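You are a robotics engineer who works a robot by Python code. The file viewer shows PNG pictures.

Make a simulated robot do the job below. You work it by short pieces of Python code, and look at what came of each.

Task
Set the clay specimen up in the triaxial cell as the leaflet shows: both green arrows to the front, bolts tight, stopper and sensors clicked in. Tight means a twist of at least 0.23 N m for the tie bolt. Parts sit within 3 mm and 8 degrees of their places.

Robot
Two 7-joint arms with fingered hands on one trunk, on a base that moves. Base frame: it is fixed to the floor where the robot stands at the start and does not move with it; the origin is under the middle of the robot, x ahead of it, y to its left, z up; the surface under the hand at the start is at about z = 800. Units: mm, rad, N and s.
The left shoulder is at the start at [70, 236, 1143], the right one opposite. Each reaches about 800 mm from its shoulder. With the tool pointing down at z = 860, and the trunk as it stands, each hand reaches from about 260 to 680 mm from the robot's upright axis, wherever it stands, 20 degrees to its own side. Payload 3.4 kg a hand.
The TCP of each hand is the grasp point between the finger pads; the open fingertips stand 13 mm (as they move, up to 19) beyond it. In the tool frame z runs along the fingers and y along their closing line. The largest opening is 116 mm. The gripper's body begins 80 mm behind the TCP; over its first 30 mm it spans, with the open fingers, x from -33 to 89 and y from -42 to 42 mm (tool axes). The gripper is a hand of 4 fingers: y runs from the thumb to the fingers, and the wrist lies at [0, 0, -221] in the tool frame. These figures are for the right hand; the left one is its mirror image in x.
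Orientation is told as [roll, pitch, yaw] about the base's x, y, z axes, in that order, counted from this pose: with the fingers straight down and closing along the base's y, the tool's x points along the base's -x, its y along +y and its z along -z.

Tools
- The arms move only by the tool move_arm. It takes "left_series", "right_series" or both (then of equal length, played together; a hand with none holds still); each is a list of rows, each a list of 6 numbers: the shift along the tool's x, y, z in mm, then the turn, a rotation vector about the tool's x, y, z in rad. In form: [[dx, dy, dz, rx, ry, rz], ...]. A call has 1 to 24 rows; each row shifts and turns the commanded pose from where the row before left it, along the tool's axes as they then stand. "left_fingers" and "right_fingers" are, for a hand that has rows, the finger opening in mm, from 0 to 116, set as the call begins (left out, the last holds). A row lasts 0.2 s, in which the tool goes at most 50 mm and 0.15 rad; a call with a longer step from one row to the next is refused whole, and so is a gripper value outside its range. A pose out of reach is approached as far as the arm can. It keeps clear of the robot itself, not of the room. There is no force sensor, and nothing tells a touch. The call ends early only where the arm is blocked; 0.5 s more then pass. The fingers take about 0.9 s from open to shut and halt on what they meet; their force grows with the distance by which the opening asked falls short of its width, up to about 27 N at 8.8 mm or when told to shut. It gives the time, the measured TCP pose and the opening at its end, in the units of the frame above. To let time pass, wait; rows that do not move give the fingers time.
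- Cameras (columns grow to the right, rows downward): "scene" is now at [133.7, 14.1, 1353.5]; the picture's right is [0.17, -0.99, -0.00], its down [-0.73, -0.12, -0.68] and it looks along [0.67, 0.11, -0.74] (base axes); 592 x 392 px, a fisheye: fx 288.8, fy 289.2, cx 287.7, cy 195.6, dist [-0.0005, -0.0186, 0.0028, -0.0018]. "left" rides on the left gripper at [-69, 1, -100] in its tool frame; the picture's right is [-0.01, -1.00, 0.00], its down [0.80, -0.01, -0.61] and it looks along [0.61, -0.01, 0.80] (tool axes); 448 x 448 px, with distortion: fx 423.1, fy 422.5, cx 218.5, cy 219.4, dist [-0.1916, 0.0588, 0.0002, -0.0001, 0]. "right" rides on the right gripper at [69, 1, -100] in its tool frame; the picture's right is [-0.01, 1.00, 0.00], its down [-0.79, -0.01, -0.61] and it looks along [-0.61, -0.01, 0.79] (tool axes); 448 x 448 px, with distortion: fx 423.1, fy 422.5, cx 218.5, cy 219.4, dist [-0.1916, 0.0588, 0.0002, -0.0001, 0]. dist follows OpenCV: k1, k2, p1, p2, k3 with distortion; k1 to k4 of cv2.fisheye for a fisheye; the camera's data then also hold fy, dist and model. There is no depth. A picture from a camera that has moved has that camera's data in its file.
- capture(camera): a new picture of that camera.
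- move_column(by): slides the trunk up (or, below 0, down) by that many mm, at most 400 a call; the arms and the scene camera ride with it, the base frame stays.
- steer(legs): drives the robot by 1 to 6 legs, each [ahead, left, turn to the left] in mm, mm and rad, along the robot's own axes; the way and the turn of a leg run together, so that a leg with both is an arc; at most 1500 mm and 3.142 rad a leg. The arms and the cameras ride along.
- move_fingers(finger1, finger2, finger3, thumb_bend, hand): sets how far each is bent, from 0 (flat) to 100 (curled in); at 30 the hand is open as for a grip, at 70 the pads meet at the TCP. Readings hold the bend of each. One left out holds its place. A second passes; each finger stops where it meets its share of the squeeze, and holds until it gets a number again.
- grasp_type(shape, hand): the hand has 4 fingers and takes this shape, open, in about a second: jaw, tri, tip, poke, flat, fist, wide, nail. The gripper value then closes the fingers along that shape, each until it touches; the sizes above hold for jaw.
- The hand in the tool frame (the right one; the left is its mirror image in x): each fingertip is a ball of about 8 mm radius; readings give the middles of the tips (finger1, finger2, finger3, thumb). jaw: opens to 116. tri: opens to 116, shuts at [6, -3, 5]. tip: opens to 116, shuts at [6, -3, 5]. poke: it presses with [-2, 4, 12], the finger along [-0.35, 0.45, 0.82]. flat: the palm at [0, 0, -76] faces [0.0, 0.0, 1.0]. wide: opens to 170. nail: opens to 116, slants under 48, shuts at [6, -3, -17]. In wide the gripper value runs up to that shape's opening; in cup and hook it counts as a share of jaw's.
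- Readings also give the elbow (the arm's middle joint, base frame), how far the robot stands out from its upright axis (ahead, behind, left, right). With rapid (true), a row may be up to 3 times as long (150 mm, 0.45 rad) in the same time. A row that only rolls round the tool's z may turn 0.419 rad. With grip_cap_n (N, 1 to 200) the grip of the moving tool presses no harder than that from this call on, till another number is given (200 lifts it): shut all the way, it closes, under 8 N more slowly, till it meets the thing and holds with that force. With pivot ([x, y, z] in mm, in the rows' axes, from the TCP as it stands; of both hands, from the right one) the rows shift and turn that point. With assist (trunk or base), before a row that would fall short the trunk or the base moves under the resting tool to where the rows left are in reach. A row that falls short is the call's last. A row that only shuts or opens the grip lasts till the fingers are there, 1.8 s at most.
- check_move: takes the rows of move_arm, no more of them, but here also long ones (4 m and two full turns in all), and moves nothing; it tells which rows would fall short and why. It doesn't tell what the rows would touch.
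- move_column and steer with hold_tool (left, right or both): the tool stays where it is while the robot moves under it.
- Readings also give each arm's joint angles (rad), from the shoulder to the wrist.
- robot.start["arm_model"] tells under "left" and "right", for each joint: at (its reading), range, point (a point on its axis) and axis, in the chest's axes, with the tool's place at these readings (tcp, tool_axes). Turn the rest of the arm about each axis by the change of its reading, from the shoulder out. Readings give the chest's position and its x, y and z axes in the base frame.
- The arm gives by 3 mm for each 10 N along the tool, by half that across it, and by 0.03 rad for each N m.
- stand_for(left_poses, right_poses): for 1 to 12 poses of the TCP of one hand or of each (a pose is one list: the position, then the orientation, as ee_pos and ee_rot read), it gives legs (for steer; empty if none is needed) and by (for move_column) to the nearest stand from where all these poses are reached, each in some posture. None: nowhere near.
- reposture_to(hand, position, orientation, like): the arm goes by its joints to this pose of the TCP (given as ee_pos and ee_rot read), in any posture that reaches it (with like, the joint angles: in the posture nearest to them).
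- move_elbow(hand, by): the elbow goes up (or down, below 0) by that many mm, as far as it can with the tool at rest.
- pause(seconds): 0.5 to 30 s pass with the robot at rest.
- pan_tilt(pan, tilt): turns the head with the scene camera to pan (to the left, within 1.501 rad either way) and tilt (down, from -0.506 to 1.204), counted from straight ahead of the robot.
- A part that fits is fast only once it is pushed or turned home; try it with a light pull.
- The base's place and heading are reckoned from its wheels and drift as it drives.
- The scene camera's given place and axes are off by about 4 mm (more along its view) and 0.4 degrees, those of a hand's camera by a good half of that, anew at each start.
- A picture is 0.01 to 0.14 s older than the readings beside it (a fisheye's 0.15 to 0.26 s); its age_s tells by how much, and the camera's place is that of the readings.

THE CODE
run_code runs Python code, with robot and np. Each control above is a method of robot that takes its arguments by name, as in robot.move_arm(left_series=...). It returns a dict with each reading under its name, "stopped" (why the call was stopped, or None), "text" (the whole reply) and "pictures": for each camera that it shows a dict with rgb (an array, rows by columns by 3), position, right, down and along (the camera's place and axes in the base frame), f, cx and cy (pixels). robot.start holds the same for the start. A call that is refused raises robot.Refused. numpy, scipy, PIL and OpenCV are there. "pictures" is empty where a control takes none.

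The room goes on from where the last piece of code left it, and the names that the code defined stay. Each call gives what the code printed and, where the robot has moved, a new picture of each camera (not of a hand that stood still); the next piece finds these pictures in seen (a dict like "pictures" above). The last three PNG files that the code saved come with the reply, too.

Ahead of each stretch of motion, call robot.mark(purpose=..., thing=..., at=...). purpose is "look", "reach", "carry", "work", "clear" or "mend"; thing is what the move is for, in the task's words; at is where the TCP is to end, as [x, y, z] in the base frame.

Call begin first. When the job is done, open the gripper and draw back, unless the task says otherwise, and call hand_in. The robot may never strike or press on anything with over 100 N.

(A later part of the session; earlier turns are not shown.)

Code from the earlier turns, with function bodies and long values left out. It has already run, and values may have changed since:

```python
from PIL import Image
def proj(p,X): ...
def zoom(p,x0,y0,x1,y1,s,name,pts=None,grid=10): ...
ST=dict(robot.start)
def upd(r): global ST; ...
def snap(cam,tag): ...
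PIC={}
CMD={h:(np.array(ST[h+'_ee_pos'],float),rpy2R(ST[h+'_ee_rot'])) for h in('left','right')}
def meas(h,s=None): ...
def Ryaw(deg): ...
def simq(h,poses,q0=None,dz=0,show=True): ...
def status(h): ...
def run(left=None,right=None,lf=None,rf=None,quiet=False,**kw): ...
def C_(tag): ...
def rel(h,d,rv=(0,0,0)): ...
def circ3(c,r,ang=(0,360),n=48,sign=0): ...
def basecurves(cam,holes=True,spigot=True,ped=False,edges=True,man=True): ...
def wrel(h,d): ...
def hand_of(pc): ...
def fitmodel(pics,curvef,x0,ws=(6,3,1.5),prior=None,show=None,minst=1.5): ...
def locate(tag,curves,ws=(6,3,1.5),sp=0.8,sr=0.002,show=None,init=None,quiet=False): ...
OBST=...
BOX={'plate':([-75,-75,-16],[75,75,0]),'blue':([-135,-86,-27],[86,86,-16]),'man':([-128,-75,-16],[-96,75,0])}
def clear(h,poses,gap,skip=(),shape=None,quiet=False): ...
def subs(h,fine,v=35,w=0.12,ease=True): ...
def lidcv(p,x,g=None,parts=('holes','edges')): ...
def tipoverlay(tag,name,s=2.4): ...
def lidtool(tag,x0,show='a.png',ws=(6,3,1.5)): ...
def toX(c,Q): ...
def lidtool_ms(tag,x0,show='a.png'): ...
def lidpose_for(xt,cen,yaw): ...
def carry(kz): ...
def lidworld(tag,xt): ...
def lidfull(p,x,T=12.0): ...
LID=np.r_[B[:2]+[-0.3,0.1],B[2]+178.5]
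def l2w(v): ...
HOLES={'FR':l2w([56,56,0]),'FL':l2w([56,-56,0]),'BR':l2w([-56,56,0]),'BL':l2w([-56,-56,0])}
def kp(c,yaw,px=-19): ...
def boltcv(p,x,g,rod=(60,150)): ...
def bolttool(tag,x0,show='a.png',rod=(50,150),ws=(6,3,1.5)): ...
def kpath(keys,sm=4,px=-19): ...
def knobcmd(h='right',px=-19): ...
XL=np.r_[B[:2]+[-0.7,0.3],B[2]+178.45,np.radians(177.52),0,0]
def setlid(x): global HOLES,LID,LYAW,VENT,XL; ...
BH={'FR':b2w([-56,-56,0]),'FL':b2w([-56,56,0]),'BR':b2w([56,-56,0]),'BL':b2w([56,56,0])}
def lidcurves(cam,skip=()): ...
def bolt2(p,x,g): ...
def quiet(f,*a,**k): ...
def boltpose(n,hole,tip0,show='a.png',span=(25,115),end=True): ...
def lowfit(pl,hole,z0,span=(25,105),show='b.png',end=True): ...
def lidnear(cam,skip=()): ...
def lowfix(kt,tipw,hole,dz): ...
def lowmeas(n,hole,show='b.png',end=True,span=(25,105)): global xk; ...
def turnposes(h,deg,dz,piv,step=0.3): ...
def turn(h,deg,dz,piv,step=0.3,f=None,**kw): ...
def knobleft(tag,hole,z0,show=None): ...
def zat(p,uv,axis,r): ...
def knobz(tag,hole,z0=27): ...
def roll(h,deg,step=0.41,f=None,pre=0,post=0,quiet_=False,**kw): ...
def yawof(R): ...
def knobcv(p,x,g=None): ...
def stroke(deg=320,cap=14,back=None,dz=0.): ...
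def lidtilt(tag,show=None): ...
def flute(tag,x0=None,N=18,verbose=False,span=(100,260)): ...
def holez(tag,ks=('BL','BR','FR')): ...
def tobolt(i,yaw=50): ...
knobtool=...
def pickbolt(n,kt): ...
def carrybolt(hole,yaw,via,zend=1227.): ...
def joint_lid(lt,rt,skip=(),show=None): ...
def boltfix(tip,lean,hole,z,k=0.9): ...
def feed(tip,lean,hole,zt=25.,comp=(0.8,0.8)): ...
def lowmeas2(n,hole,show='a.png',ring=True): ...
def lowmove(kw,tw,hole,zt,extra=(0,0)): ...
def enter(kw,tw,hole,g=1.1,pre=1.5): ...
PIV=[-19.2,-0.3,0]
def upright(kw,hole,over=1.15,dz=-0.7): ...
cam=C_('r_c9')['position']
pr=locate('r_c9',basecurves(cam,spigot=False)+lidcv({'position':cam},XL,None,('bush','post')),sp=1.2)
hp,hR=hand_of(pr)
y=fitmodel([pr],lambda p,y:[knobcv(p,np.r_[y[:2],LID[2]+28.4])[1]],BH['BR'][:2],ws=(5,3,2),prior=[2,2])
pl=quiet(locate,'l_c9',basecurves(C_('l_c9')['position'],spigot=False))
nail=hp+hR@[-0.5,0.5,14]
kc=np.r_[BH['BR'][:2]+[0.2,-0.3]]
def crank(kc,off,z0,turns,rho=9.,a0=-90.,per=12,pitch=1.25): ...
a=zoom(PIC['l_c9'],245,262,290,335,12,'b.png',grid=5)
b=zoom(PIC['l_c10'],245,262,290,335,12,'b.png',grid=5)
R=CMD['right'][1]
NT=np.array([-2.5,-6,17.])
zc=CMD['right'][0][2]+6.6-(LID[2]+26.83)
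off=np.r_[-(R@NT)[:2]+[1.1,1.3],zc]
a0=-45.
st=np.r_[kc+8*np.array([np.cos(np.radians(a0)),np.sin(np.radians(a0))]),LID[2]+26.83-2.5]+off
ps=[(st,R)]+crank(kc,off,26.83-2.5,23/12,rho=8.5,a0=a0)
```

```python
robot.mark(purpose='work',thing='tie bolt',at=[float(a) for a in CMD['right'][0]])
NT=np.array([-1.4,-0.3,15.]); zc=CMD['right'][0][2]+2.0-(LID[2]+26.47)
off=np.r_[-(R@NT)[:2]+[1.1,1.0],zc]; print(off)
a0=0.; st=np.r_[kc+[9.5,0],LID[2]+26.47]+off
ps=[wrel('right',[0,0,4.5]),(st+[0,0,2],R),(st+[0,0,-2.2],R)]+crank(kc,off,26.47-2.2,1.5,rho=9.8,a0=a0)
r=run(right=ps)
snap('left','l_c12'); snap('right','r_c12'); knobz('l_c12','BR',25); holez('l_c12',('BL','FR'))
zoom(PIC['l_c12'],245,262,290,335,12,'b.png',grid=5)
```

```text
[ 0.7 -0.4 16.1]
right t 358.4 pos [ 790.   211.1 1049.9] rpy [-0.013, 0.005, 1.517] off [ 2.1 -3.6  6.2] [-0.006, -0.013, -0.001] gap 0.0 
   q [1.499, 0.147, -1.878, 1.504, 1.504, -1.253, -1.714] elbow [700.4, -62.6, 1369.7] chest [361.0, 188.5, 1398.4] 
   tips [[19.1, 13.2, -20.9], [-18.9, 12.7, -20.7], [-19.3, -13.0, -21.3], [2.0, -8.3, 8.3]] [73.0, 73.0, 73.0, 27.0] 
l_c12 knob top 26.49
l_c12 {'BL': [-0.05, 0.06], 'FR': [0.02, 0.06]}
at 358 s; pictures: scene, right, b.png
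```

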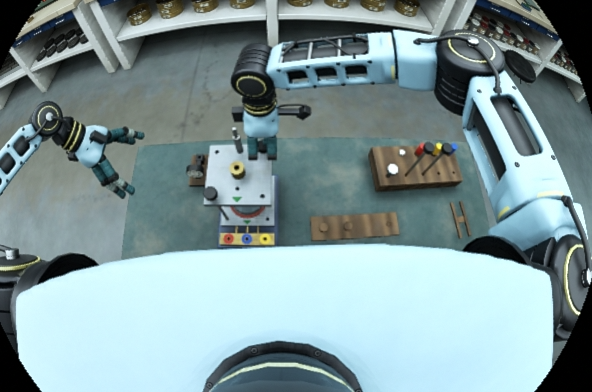

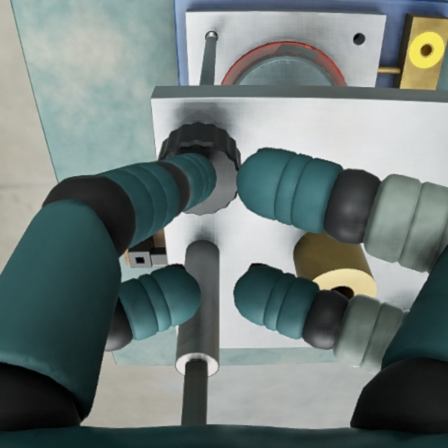

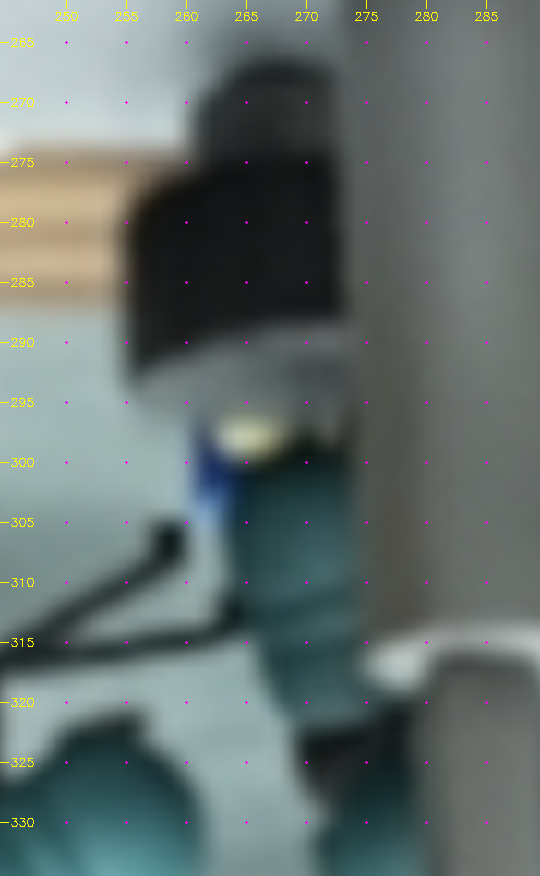

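```python
robot.mark(purpose='mend',thing='tie bolt',at=[float(kc[0]),float(kc[1]),float(LID[2]+50)])
t=(np.r_[kc+[1.1,0],LID[2]+54],R)
r=run(right=[wrel('right',[3,0,8]),t],quiet=True)
r=upd(robot.grasp_type(shape='jaw',hand='right')); status('right')
try:
    print(robot.check_move(right_series=[[0,0,0,0,0,0.4]],pivot=[-19.2,-0.3,0])['text'][:300])
except Exception as e: print('ERR',e)
# clearance to the post over yaw, for both grips
for px in (0,-19.2):
    print(px,[(yw,clear('right',[(np.r_[BH['BR'][:2],LID[2]+23]-Ryaw(yw)@[px,0,0],Ryaw(yw))],36 if px==0 else 42,quiet=True)['post'][0]) for yw in range(12,165,6)])
```

```text
right t 360.3 pos [ 796.2  214.1 1060.4] rpy [0.003, 0.001, 1.521] off [-1.9 -1.   1.2] [-0.001, 0.003, 0.003] gap 113.5 
   q [1.506, 0.145, -1.854, 1.477, 1.532, -1.272, -1.751] elbow [700.4, -62.0, 1374.1] chest [362.4, 189.8, 1397.8] 
   tips [[18.4, 62.0, 5.3], [-19.4, 62.2, 4.6], [-19.0, -62.0, 4.8], [16.2, -64.3, 4.8]] [33.0, 33.0, 33.0, 30.0] 
every row is in reach
right fingertips at the last pose, as now bent (base frame): [[725.0, 227.0, 1055.0], [742.0, 261.0, 1055.0], [853.0, 208.0, 1055.0], [841.0, 174.0, 1055.0]]
0 [(12, -15), (18, -14), (24, -9), (30, -5), (36, 0), (42, 4), (48, 8), (54, 12), (60, 15), (66, 18), (72, 20), (78, 19), (84, 19), (90, 19), (96, 20), (102, 19), (108, 16), (114, 13), (120, 9), (126, 5), (132, 2), (138, -3), (144, -8), (150, -12), (156, -16), (162, -11)]
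-19.2 [(12, 0), (18, 5), (24, 10), (30, 15), (36, 19), (42, 23), (48, 27), (54, 30), (60, 30), (66, 29), (72, 29), (78, 28), (84, 28), (90, 28), (96, 29), (102, 29), (108, 30), (114, 31), (120, 28), (126, 24), (132, 20), (138, 16), (144, 11), (150, 6), (156, 1), (162, -5)]
at 360 s; pictures: scene, right
```

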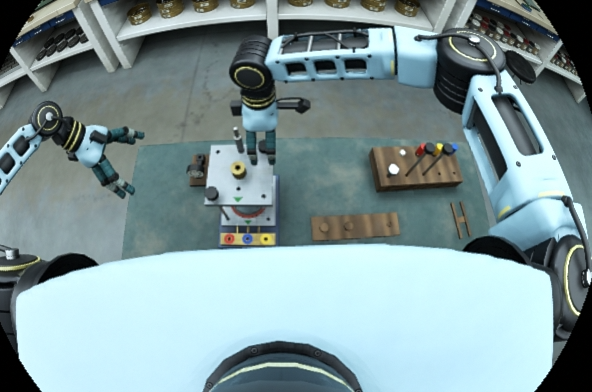

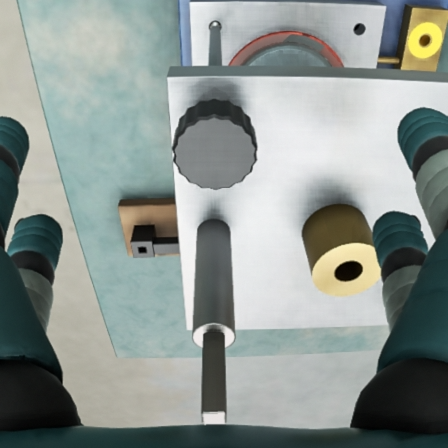

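```python
import inspect
snap('right','r_n0'); snap('left','l_n0'); snap('scene','s_n0')
from PIL import Image
for t in ['r_n0','l_n0','s_n0']:
    Image.fromarray(PIC[t]['rgb']).resize((PIC[t]['rgb'].shape[1]*2,PIC[t]['rgb'].shape[0]*2),Image.LANCZOS).save(t+'.png')
names=[k for k,v in globals().items() if inspect.isfunction(v)]
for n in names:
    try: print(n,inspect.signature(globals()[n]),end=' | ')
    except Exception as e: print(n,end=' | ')
```

```text
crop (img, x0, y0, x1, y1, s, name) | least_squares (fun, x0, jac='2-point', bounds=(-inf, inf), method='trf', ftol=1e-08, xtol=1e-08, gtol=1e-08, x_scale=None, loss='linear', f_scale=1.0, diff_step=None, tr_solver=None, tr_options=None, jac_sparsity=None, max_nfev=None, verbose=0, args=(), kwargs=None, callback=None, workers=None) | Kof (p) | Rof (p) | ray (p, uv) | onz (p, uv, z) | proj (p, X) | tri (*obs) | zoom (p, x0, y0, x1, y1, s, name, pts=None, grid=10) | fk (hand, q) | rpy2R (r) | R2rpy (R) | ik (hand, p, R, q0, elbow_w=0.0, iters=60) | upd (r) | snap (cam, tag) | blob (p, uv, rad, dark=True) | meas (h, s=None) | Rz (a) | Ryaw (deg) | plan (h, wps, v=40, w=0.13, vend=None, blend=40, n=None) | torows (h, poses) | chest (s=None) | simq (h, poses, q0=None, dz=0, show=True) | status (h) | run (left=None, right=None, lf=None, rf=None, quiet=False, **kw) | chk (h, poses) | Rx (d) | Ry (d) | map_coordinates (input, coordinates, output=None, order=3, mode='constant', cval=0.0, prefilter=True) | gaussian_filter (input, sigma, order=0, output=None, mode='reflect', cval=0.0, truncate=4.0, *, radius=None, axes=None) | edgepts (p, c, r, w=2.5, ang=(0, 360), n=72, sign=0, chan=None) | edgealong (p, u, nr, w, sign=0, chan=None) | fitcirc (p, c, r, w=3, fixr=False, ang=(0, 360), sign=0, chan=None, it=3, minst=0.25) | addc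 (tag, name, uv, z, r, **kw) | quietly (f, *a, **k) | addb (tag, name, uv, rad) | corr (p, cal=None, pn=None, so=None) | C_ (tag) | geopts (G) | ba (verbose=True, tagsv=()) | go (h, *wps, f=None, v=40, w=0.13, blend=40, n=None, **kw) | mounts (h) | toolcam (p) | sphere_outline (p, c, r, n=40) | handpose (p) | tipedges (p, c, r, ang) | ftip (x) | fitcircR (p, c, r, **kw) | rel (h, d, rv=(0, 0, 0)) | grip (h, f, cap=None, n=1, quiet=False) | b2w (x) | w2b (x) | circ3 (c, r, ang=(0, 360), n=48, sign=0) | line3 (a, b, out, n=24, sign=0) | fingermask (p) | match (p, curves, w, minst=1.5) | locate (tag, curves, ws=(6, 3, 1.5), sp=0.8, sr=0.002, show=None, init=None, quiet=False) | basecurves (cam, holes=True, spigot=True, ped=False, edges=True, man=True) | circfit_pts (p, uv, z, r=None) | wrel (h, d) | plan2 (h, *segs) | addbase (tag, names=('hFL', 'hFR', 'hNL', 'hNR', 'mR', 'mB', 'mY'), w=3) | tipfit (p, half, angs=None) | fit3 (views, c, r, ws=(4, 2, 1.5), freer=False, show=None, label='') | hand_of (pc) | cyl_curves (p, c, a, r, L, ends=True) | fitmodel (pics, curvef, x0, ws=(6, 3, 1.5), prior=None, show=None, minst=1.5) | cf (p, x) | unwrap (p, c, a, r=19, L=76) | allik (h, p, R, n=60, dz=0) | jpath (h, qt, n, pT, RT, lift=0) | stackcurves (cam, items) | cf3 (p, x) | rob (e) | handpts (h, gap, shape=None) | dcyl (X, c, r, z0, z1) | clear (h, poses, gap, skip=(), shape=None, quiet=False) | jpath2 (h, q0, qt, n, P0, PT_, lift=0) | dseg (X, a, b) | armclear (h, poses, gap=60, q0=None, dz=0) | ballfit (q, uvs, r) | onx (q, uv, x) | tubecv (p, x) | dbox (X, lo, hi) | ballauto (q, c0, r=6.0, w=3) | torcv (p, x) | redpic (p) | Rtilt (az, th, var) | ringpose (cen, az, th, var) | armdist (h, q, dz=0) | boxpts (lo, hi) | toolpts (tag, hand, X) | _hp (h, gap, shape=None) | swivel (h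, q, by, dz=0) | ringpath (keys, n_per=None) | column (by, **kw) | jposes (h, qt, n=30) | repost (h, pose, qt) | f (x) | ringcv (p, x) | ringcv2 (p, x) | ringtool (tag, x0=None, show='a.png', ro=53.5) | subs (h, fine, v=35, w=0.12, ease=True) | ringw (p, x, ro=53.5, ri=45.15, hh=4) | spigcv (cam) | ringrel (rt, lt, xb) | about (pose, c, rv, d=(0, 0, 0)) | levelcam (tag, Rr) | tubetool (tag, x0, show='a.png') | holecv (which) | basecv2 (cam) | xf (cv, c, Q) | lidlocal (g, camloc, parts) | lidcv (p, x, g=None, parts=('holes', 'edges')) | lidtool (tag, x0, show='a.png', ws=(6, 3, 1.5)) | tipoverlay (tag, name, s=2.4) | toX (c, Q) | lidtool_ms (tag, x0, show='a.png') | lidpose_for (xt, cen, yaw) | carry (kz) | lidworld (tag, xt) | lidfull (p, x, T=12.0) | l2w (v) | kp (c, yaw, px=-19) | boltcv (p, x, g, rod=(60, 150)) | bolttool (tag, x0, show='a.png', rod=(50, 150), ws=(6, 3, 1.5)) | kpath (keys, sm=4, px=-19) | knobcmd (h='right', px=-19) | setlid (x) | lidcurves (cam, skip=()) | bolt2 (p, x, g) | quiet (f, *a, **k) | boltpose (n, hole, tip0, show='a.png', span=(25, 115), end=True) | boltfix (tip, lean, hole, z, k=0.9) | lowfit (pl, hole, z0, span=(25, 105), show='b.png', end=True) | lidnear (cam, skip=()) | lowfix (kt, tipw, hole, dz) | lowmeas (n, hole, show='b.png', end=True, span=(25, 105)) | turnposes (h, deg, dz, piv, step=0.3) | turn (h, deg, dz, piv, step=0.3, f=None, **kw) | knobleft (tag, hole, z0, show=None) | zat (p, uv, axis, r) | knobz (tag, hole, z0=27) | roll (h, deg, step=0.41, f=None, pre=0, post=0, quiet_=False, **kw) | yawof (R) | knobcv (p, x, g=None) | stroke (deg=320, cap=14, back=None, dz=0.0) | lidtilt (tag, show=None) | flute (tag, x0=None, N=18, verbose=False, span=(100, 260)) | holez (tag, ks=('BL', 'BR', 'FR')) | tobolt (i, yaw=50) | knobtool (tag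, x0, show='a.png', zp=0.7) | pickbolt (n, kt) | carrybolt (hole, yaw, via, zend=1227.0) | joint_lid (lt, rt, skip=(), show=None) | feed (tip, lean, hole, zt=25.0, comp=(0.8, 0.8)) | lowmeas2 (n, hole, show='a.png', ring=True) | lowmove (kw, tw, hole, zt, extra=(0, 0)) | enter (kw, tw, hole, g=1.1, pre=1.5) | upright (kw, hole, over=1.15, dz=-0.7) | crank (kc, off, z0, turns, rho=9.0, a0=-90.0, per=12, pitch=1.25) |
at 360 s; pictures: r_n0.png, l_n0.png, s_n0.png
```

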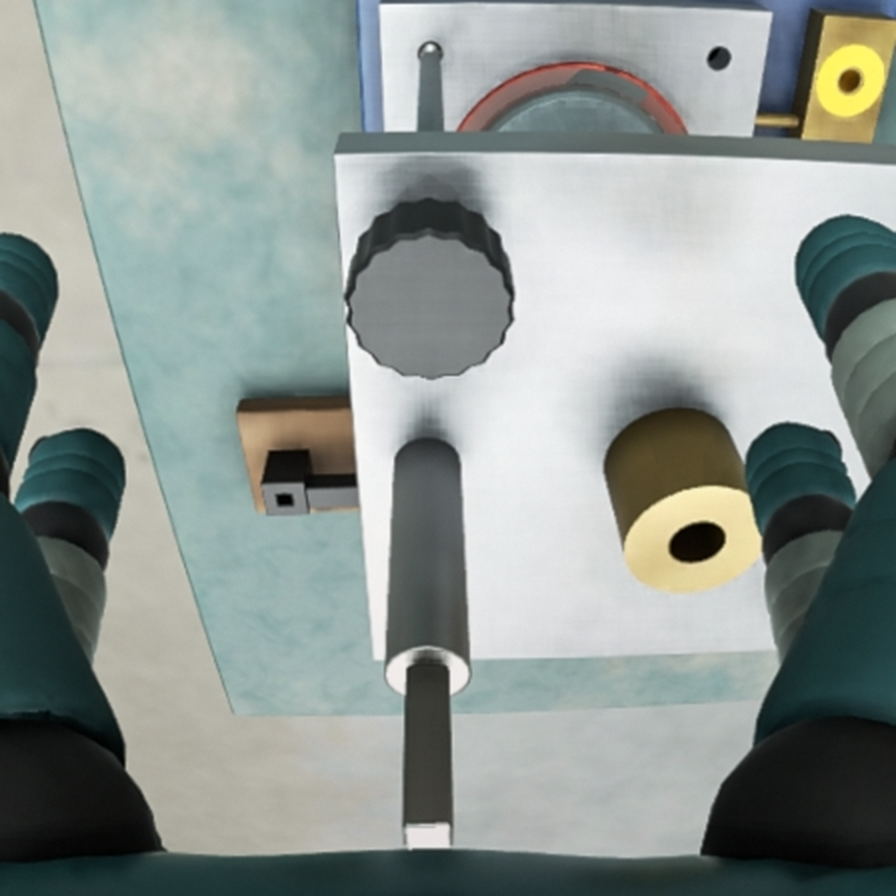

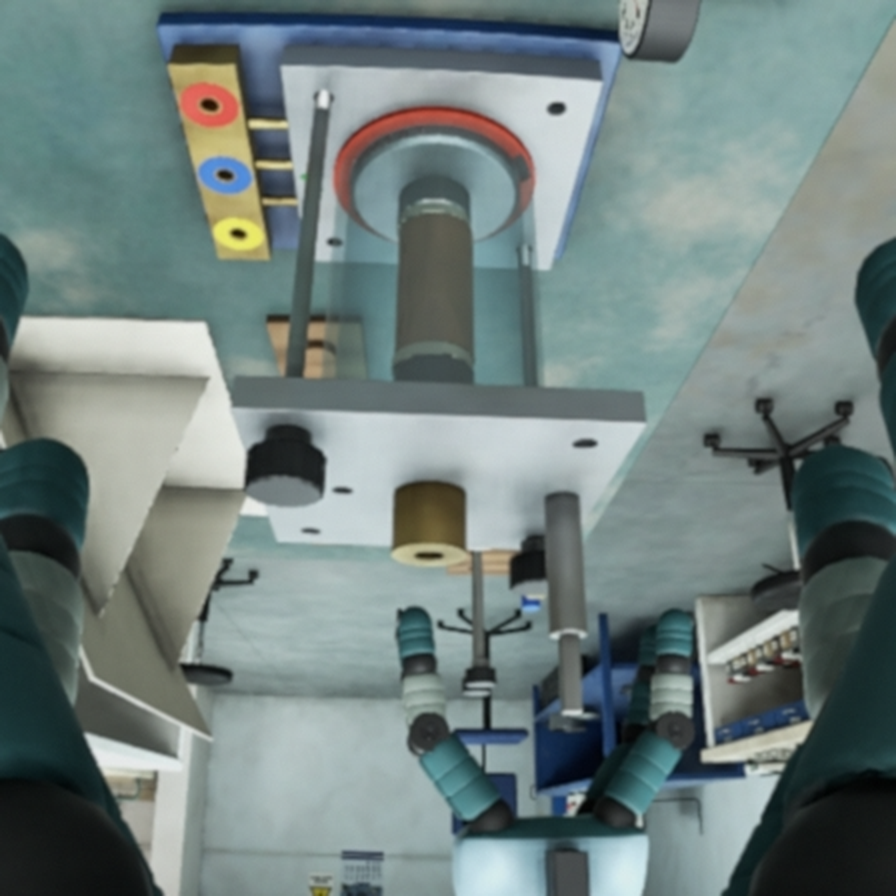

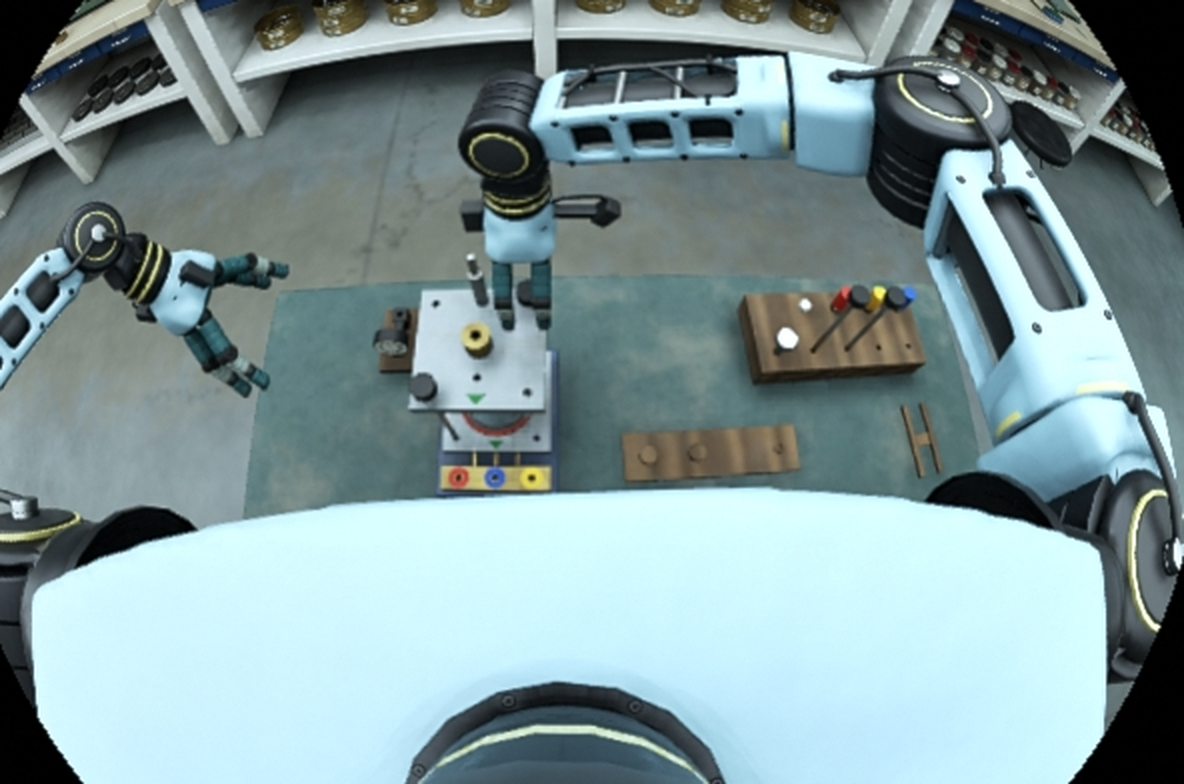

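```python
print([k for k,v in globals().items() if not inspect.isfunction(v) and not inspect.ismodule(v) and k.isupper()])
print(OBST); print(BOX); print(HOLES); print(BH); print(LID, PIV)
```

```text
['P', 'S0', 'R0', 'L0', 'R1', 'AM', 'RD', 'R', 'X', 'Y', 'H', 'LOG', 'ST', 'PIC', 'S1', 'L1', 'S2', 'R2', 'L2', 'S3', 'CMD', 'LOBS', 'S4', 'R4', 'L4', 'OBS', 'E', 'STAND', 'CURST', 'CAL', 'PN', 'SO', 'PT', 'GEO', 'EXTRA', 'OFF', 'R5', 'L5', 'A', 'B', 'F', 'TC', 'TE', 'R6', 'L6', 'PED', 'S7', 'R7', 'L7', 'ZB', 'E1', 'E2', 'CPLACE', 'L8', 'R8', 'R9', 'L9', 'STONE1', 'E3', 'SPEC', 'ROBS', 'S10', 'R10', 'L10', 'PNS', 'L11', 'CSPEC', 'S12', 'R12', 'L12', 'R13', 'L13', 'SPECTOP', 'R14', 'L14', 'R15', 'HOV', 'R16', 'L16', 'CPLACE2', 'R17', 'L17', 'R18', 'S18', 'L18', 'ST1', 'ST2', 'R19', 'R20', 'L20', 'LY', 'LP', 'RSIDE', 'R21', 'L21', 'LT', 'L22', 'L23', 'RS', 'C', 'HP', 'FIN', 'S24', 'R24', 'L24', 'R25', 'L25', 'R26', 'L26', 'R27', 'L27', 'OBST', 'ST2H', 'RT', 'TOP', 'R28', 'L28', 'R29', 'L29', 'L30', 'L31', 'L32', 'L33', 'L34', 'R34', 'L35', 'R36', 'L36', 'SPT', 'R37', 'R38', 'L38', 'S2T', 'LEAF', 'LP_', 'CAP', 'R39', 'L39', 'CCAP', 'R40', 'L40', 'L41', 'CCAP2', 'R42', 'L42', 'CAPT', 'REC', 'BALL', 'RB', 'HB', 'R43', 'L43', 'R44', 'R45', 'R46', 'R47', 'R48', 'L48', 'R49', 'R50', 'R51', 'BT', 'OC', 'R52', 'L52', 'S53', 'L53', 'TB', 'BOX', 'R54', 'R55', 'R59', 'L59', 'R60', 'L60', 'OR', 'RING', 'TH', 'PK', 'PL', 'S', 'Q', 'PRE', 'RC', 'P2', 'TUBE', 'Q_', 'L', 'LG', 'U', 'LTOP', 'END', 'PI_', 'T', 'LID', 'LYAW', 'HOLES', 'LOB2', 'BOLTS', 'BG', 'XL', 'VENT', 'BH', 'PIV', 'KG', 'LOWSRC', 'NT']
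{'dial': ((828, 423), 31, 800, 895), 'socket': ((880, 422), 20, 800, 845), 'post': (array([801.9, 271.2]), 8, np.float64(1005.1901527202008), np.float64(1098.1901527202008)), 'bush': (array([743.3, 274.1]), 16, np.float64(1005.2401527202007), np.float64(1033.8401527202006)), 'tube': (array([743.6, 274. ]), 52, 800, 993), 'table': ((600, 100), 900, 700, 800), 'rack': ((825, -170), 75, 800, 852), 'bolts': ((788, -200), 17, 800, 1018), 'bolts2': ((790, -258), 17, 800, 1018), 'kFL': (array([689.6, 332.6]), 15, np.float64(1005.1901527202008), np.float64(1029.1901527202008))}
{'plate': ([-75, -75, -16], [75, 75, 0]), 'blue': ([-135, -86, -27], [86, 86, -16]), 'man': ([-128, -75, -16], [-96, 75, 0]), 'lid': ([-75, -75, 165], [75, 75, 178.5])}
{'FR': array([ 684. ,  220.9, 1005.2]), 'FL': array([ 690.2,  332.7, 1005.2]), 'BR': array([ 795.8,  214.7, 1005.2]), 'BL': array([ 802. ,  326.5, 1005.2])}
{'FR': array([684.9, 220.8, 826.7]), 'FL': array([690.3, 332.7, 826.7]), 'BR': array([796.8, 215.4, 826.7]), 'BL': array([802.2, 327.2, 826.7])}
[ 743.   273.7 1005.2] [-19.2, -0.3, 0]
at 360 s; pictures: none, as the robot has not moved
```

```python
p,R=meas('right'); x0=Ryaw(0)@(R.T@(HOLES['BR']+[0,0,26.5]-p)); print(x0)
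kt=knobtool('r_n0',x0,zp=0.7); kw=p+R@kt; print('knob world (arm frame)',kw, 'cmd off',CMD['right'][0]-p)
KBR=np.r_[kw[:2]+(CMD['right'][0]-p)[:2]*0.5,kw[2]]
def kpose(k,yaw,zt=-2.0,piv=PIV): R=Ryaw(yaw); return (np.array(k,float)-R@[piv[0],piv[1],zt],R)
for y in (10,15,18,20,25,140,145,150,155):
    print(y,[clear('right',[kpose(KBR-[0,0,dz],y)],g,quiet=True)['post'][0] for g in (24,34) for dz in (0,3)],clear('right',[kpose(KBR-[0,0,3],y)],34,quiet=True)['bush'])
_=simq('right',[kpose(KBR,y) for y in (87,110,130,150,120,90,60,30,18)])
```

```text
[  0.6   0.3 -28.7]
fit [0.426, -0.891, -26.765] med 0.41 [96]
knob top in tool [-0.43, -0.89, 26.77]
knob world (arm frame) [ 797.   214.5 1033.6] cmd off [ 1.9  1.  -1.2]
10 [-2, -2, -4, -4] (8, 0)
15 [2, 2, 1, 1] (10, 0)
18 [4, 4, 4, 4] (12, 0)
20 [6, 6, 6, 6] (13, 0)
25 [10, 10, 10, 10] (17, 0)
140 [16, 16, 15, 15] (57, 0)
145 [12, 12, 12, 12] (55, 0)
150 [8, 8, 8, 8] (53, 0)
155 [4, 4, 3, 3] (50, 0)
   0 [ 796.7  195.8 1031.6] [1.46, 0.18, -1.9, 1.48, 1.49, -1.22, -1.77] err 0.0 elbow [ 698.  -72. 1360.]
   2 [ 810.1  200.  1031.6] [1.46, 0.15, -1.9, 1.4, 1.52, -1.21, -2.57] err 0.0 elbow [ 699.  -63. 1360.]
   4 [ 807.3  198.2 1031.6] [1.47, 0.16, -1.9, 1.42, 1.52, -1.21, -2.38] err 0.0 elbow [ 699.  -66. 1361.]
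   6 [ 788.1  198.5 1031.6] [1.46, 0.18, -1.89, 1.51, 1.48, -1.22, -1.27] err 0.0 elbow [ 698.  -73. 1359.]
   8 [ 779.6  209.3 1031.6] [1.44, 0.16, -1.87, 1.51, 1.46, -1.24, -0.5] err 0.0 elbow [ 698.  -66. 1355.]
at 360 s; pictures: a.png
```

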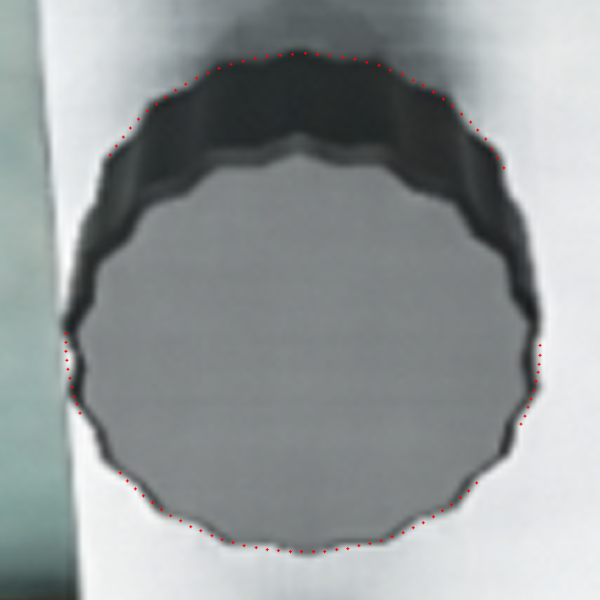

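```python
KBR=np.array([797.3,214.8,1031.7])
c0=CMD['right'][0]+CMD['right'][1]@[-19.2,-0.3,-2]
fine=[kpose(c0+(KBR-c0)*np.array([min(1,t*1.6),min(1,t*1.6),t**2]),87+63*min(1,t*1.15)) for t in np.linspace(0,1,40)[1:]]
ps=subs('right',fine,v=20,w=0.14); print(len(ps))
clear('right',ps[:3],100); clear('right',ps[2:5],60); clear('right',ps[3:],36)
robot.mark(purpose='reach',thing='tie bolt',at=[float(v) for v in ps[-1][0]])
run(right=ps,rf=36)
snap('right','r_n1'); kt=knobtool('r_n1',np.r_[19.5,-0.3,2],zp=1.0)
```

```text
10
clearance {'post': (39, 2), 'bush': (25, 0), 'lid': (38, 2)}
clearance {'post': (26, 2), 'bush': (41, 0), 'lid': (34, 2)}
clearance {'post': (7, 5), 'bush': (47, 0), 'tube': (31, 6), 'lid': (11, 6)}
right t 362.9 pos [ 812.4  205.2 1030.2] rpy [0.005, -0.003, 2.625] off [-1.4  0.3  0.5] [-0.003, 0.005, 0.007] gap 35.2 
   q [1.463, 0.131, -1.894, 1.382, 1.525, -1.223, -2.925] elbow [698.1, -59.4, 1358.5] chest [362.5, 189.7, 1397.3] 
   tips [[18.7, 25.7, 4.8], [-18.4, 26.2, 4.9], [-18.5, -25.6, 4.5], [17.7, -26.0, 5.1]] [58.0, 58.0, 58.0, 58.0] 
fit [18.369, -1.748, 1.809] med 0.42 [94]
knob top in tool [-18.37, -1.75, -1.81]
at 363 s; pictures: scene, right, a.png
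```

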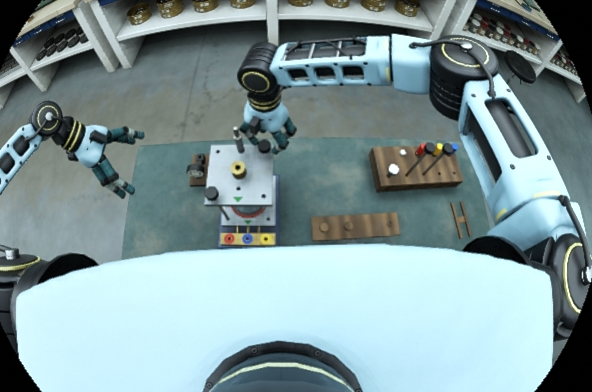

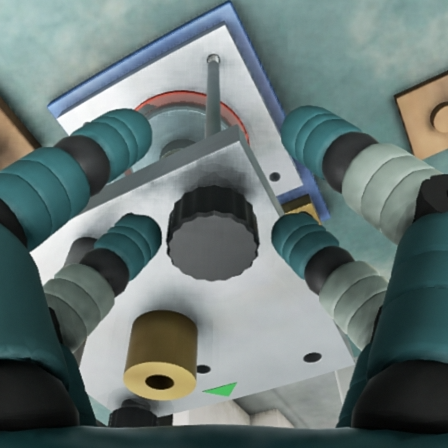

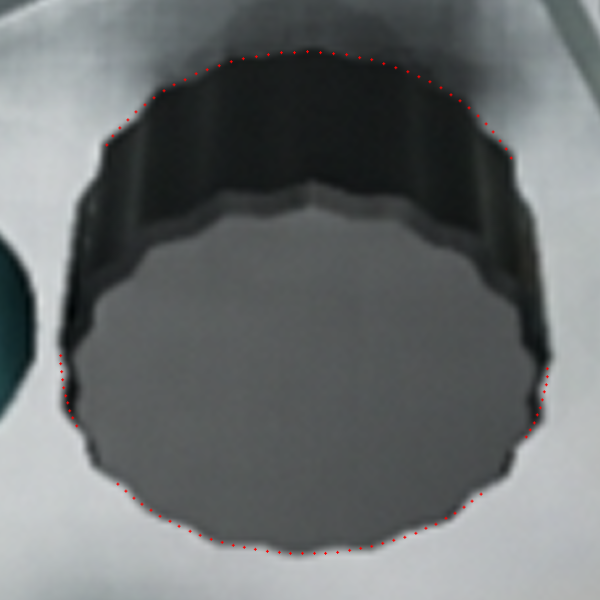

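```python
robot.mark(purpose='work',thing='tie bolt',at=[float(v) for v in kpose(KBR,20)[0]])
def pivroll(h,deg,piv,step=0.36,f=None,pre=0,**kw):
    ps,fr=turnposes(h,deg,0,piv,step); d=np.diff(np.r_[0,fr])
    a={h+'_series':[[0]*6]*pre+[[0,0,0,0,0,float(np.radians(deg)*t)] for t in d],'pivot':[float(v) for v in piv]}
    if f is not None: a[h+'_fingers']=f
    r=upd(robot.move_arm(**a,**kw)); CMD[h]=ps[-1]
    if r['stopped']: print('!!!',r['text'][:700])
    return r
run(right=[rel('right',[0.7,-1.2,0.3])]*2,rf=17,grip_cap_n=10,quiet=True)
try:
    pivroll('right',130,PIV)
except robot.Refused as e:
    print('refused',e); ps,_=turnposes('right',130,0.4,PIV,0.146); run(right=ps,quiet=True)
status('right')
snap('right','r_n2'); snap('left','l_n2'); kt=knobtool('r_n2',np.r_[19.5,-0.3,2],zp=1.0); knobz('l_n2','BR',26)
```

```text
refused row 1 steps farther than a row can; nothing moved
right t 368.0 pos [ 779.   208.8 1031. ] rpy [-0.003, 0.007, 0.356] off [-1.4 -0.4  2. ] [-0.005, 0.006, 0.007] gap 21.4 
   q [1.443, 0.168, -1.869, 1.529, 1.456, -1.253, -0.536] elbow [696.1, -71.3, 1351.6] chest [361.5, 190.6, 1395.6] 
   tips [[18.8, 5.1, -1.7], [-19.1, 20.2, 4.1], [-19.4, -20.4, 4.1], [18.0, -10.9, 1.1]] [73.0, 62.0, 62.0, 65.0] 
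fit [19.372, -0.39, 2.721] med 0.43 [89]
knob top in tool [-19.37, -0.39, -2.72]
l_n2 knob top 25.95
at 368 s; pictures: scene, right, a.png
```

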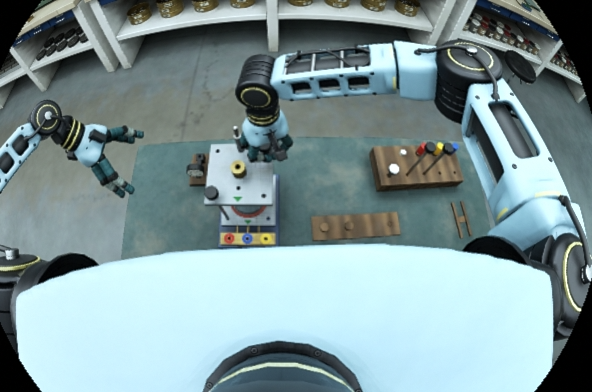

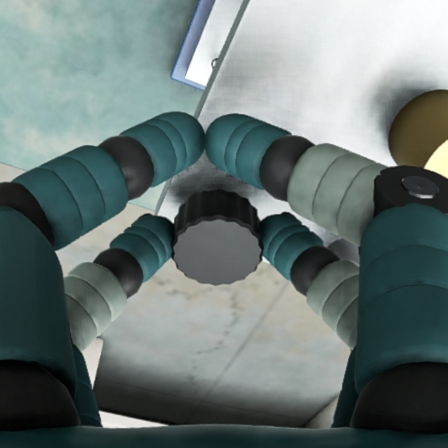

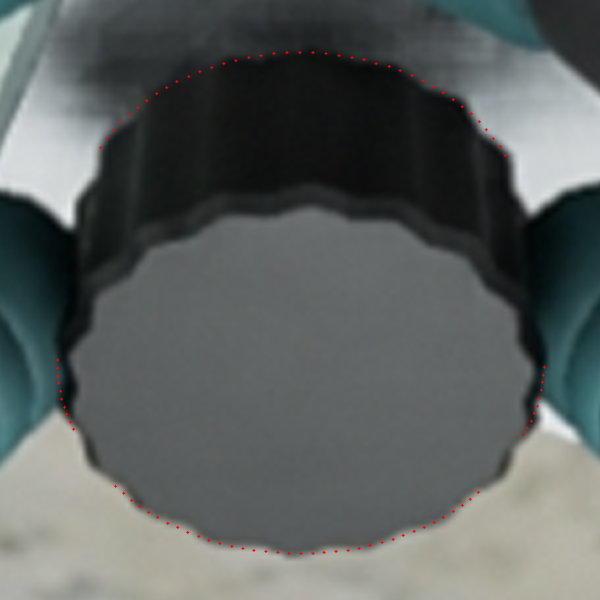

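```python
def pairstroke(deg=130,cap=10,back=None,dz=0.45,f=17,piv=None):
    piv=PIV if piv is None else piv
    ps,_=turnposes('right',-(back or deg),0,piv,0.148); r=run(right=[CMD['right']]+ps,rf=36,quiet=True)
    if r['stopped']: return r
    ps,_=turnposes('right',deg,dz,piv,0.147); return run(right=[CMD['right']]+ps,rf=f,grip_cap_n=cap,quiet=True)
z=25.95
for i in range(5):
    r=pairstroke(); t='n3%d'%i; snap('right','r_'+t); snap('left','l_'+t)
    kt=quiet(knobtool,'r_'+t,np.r_[19.5,-0.3,2],zp=1.0,show=None); z=knobz('l_'+t,'BR',z-0.45); print(kt.round(1),ST['right_finger_gap'],meas('right')[0]-CMD['right'][0])
    if r['stopped'] or np.hypot(kt[0]+19.2,kt[1]+.3)>2.5: break
status('right')
```

```text
l_n30 knob top 25.17
[-19.3  -0.2  -1.4] 18.1 [-1.1 -0.6  3.2]
l_n31 knob top 25.03
[-19.2  -0.4  -1.2] 20.7 [-1.4  0.6  1.6]
l_n32 knob top 24.51
[-18.8  -0.5  -1.3] 21.3 [-1.8 -0.1  3.1]
l_n33 knob top 24.58
[-19.1  -0.6  -0.4] 17.2 [-0.7 -0.1  4. ]
l_n34 knob top 23.82
[-18.3  -0.8  -0.5] 18.7 [-1.7  0.5  4.3]
right t 417.7 pos [ 778.7  209.7 1031. ] rpy [-0.002, 0.006, 0.356] off [-1.7  0.5  4.3] [-0.004, 0.005, 0.007] gap 18.7 
   q [1.44, 0.164, -1.873, 1.522, 1.452, -1.246, -0.536] elbow [699.7, -69.1, 1354.0] chest [361.9, 189.5, 1397.0] 
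   tips [[19.4, 16.1, 4.7], [-19.0, 19.3, 5.3], [-19.8, -20.1, 5.2], [17.7, -18.0, 4.0]] [64.0, 62.0, 62.0, 64.0]
at 418 s; pictures: scene
```

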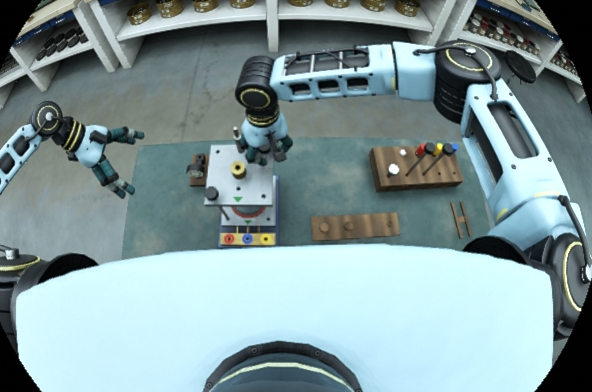

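```python
zoom(PIC['l_n34'],200,230,380,400,5,'a.png',grid=0); zoom(PIC['r_n34'],0,0,448,448,2,'b.png',grid=0)
snap('scene','s_n3'); zoom(PIC['s_n3'],210,100,310,190,9,'c.png',grid=0)
for t in ['l_n2','l_n30','l_n31','l_n32','l_n33','l_n34']: knobz(t,'BR',24.5); print(PIC[t]['st']['right_ee_pos'],PIC[t]['st']['chest position'])
lidtilt('l_n34'); lidtilt('l_n0')
```

```text
l_n2 knob top 25.95
[779.0, 208.8, 1031.0] [361.5, 190.6, 1395.6]
l_n30 knob top 25.17
[779.3, 208.6, 1031.7] [362.2, 189.6, 1394.6]
l_n31 knob top 25.03
[779.0, 209.8, 1029.7] [362.1, 190.7, 1397.5]
l_n32 knob top 24.51
[778.6, 209.1, 1030.7] [362.2, 191.2, 1394.9]
l_n33 knob top 24.61
[779.7, 209.1, 1031.2] [361.7, 190.4, 1395.8]
l_n34 knob top 23.81
[778.7, 209.7, 1031.0] [361.9, 189.5, 1397.0]
l_n34 [-0.71, -1.31, 178.1] [176.77, -0.53, -0.3]
l_n0 [-0.73, -1.58, 178.0] [176.64, -0.54, -0.26]
at 418 s; pictures: a.png, b.png, c.png
```

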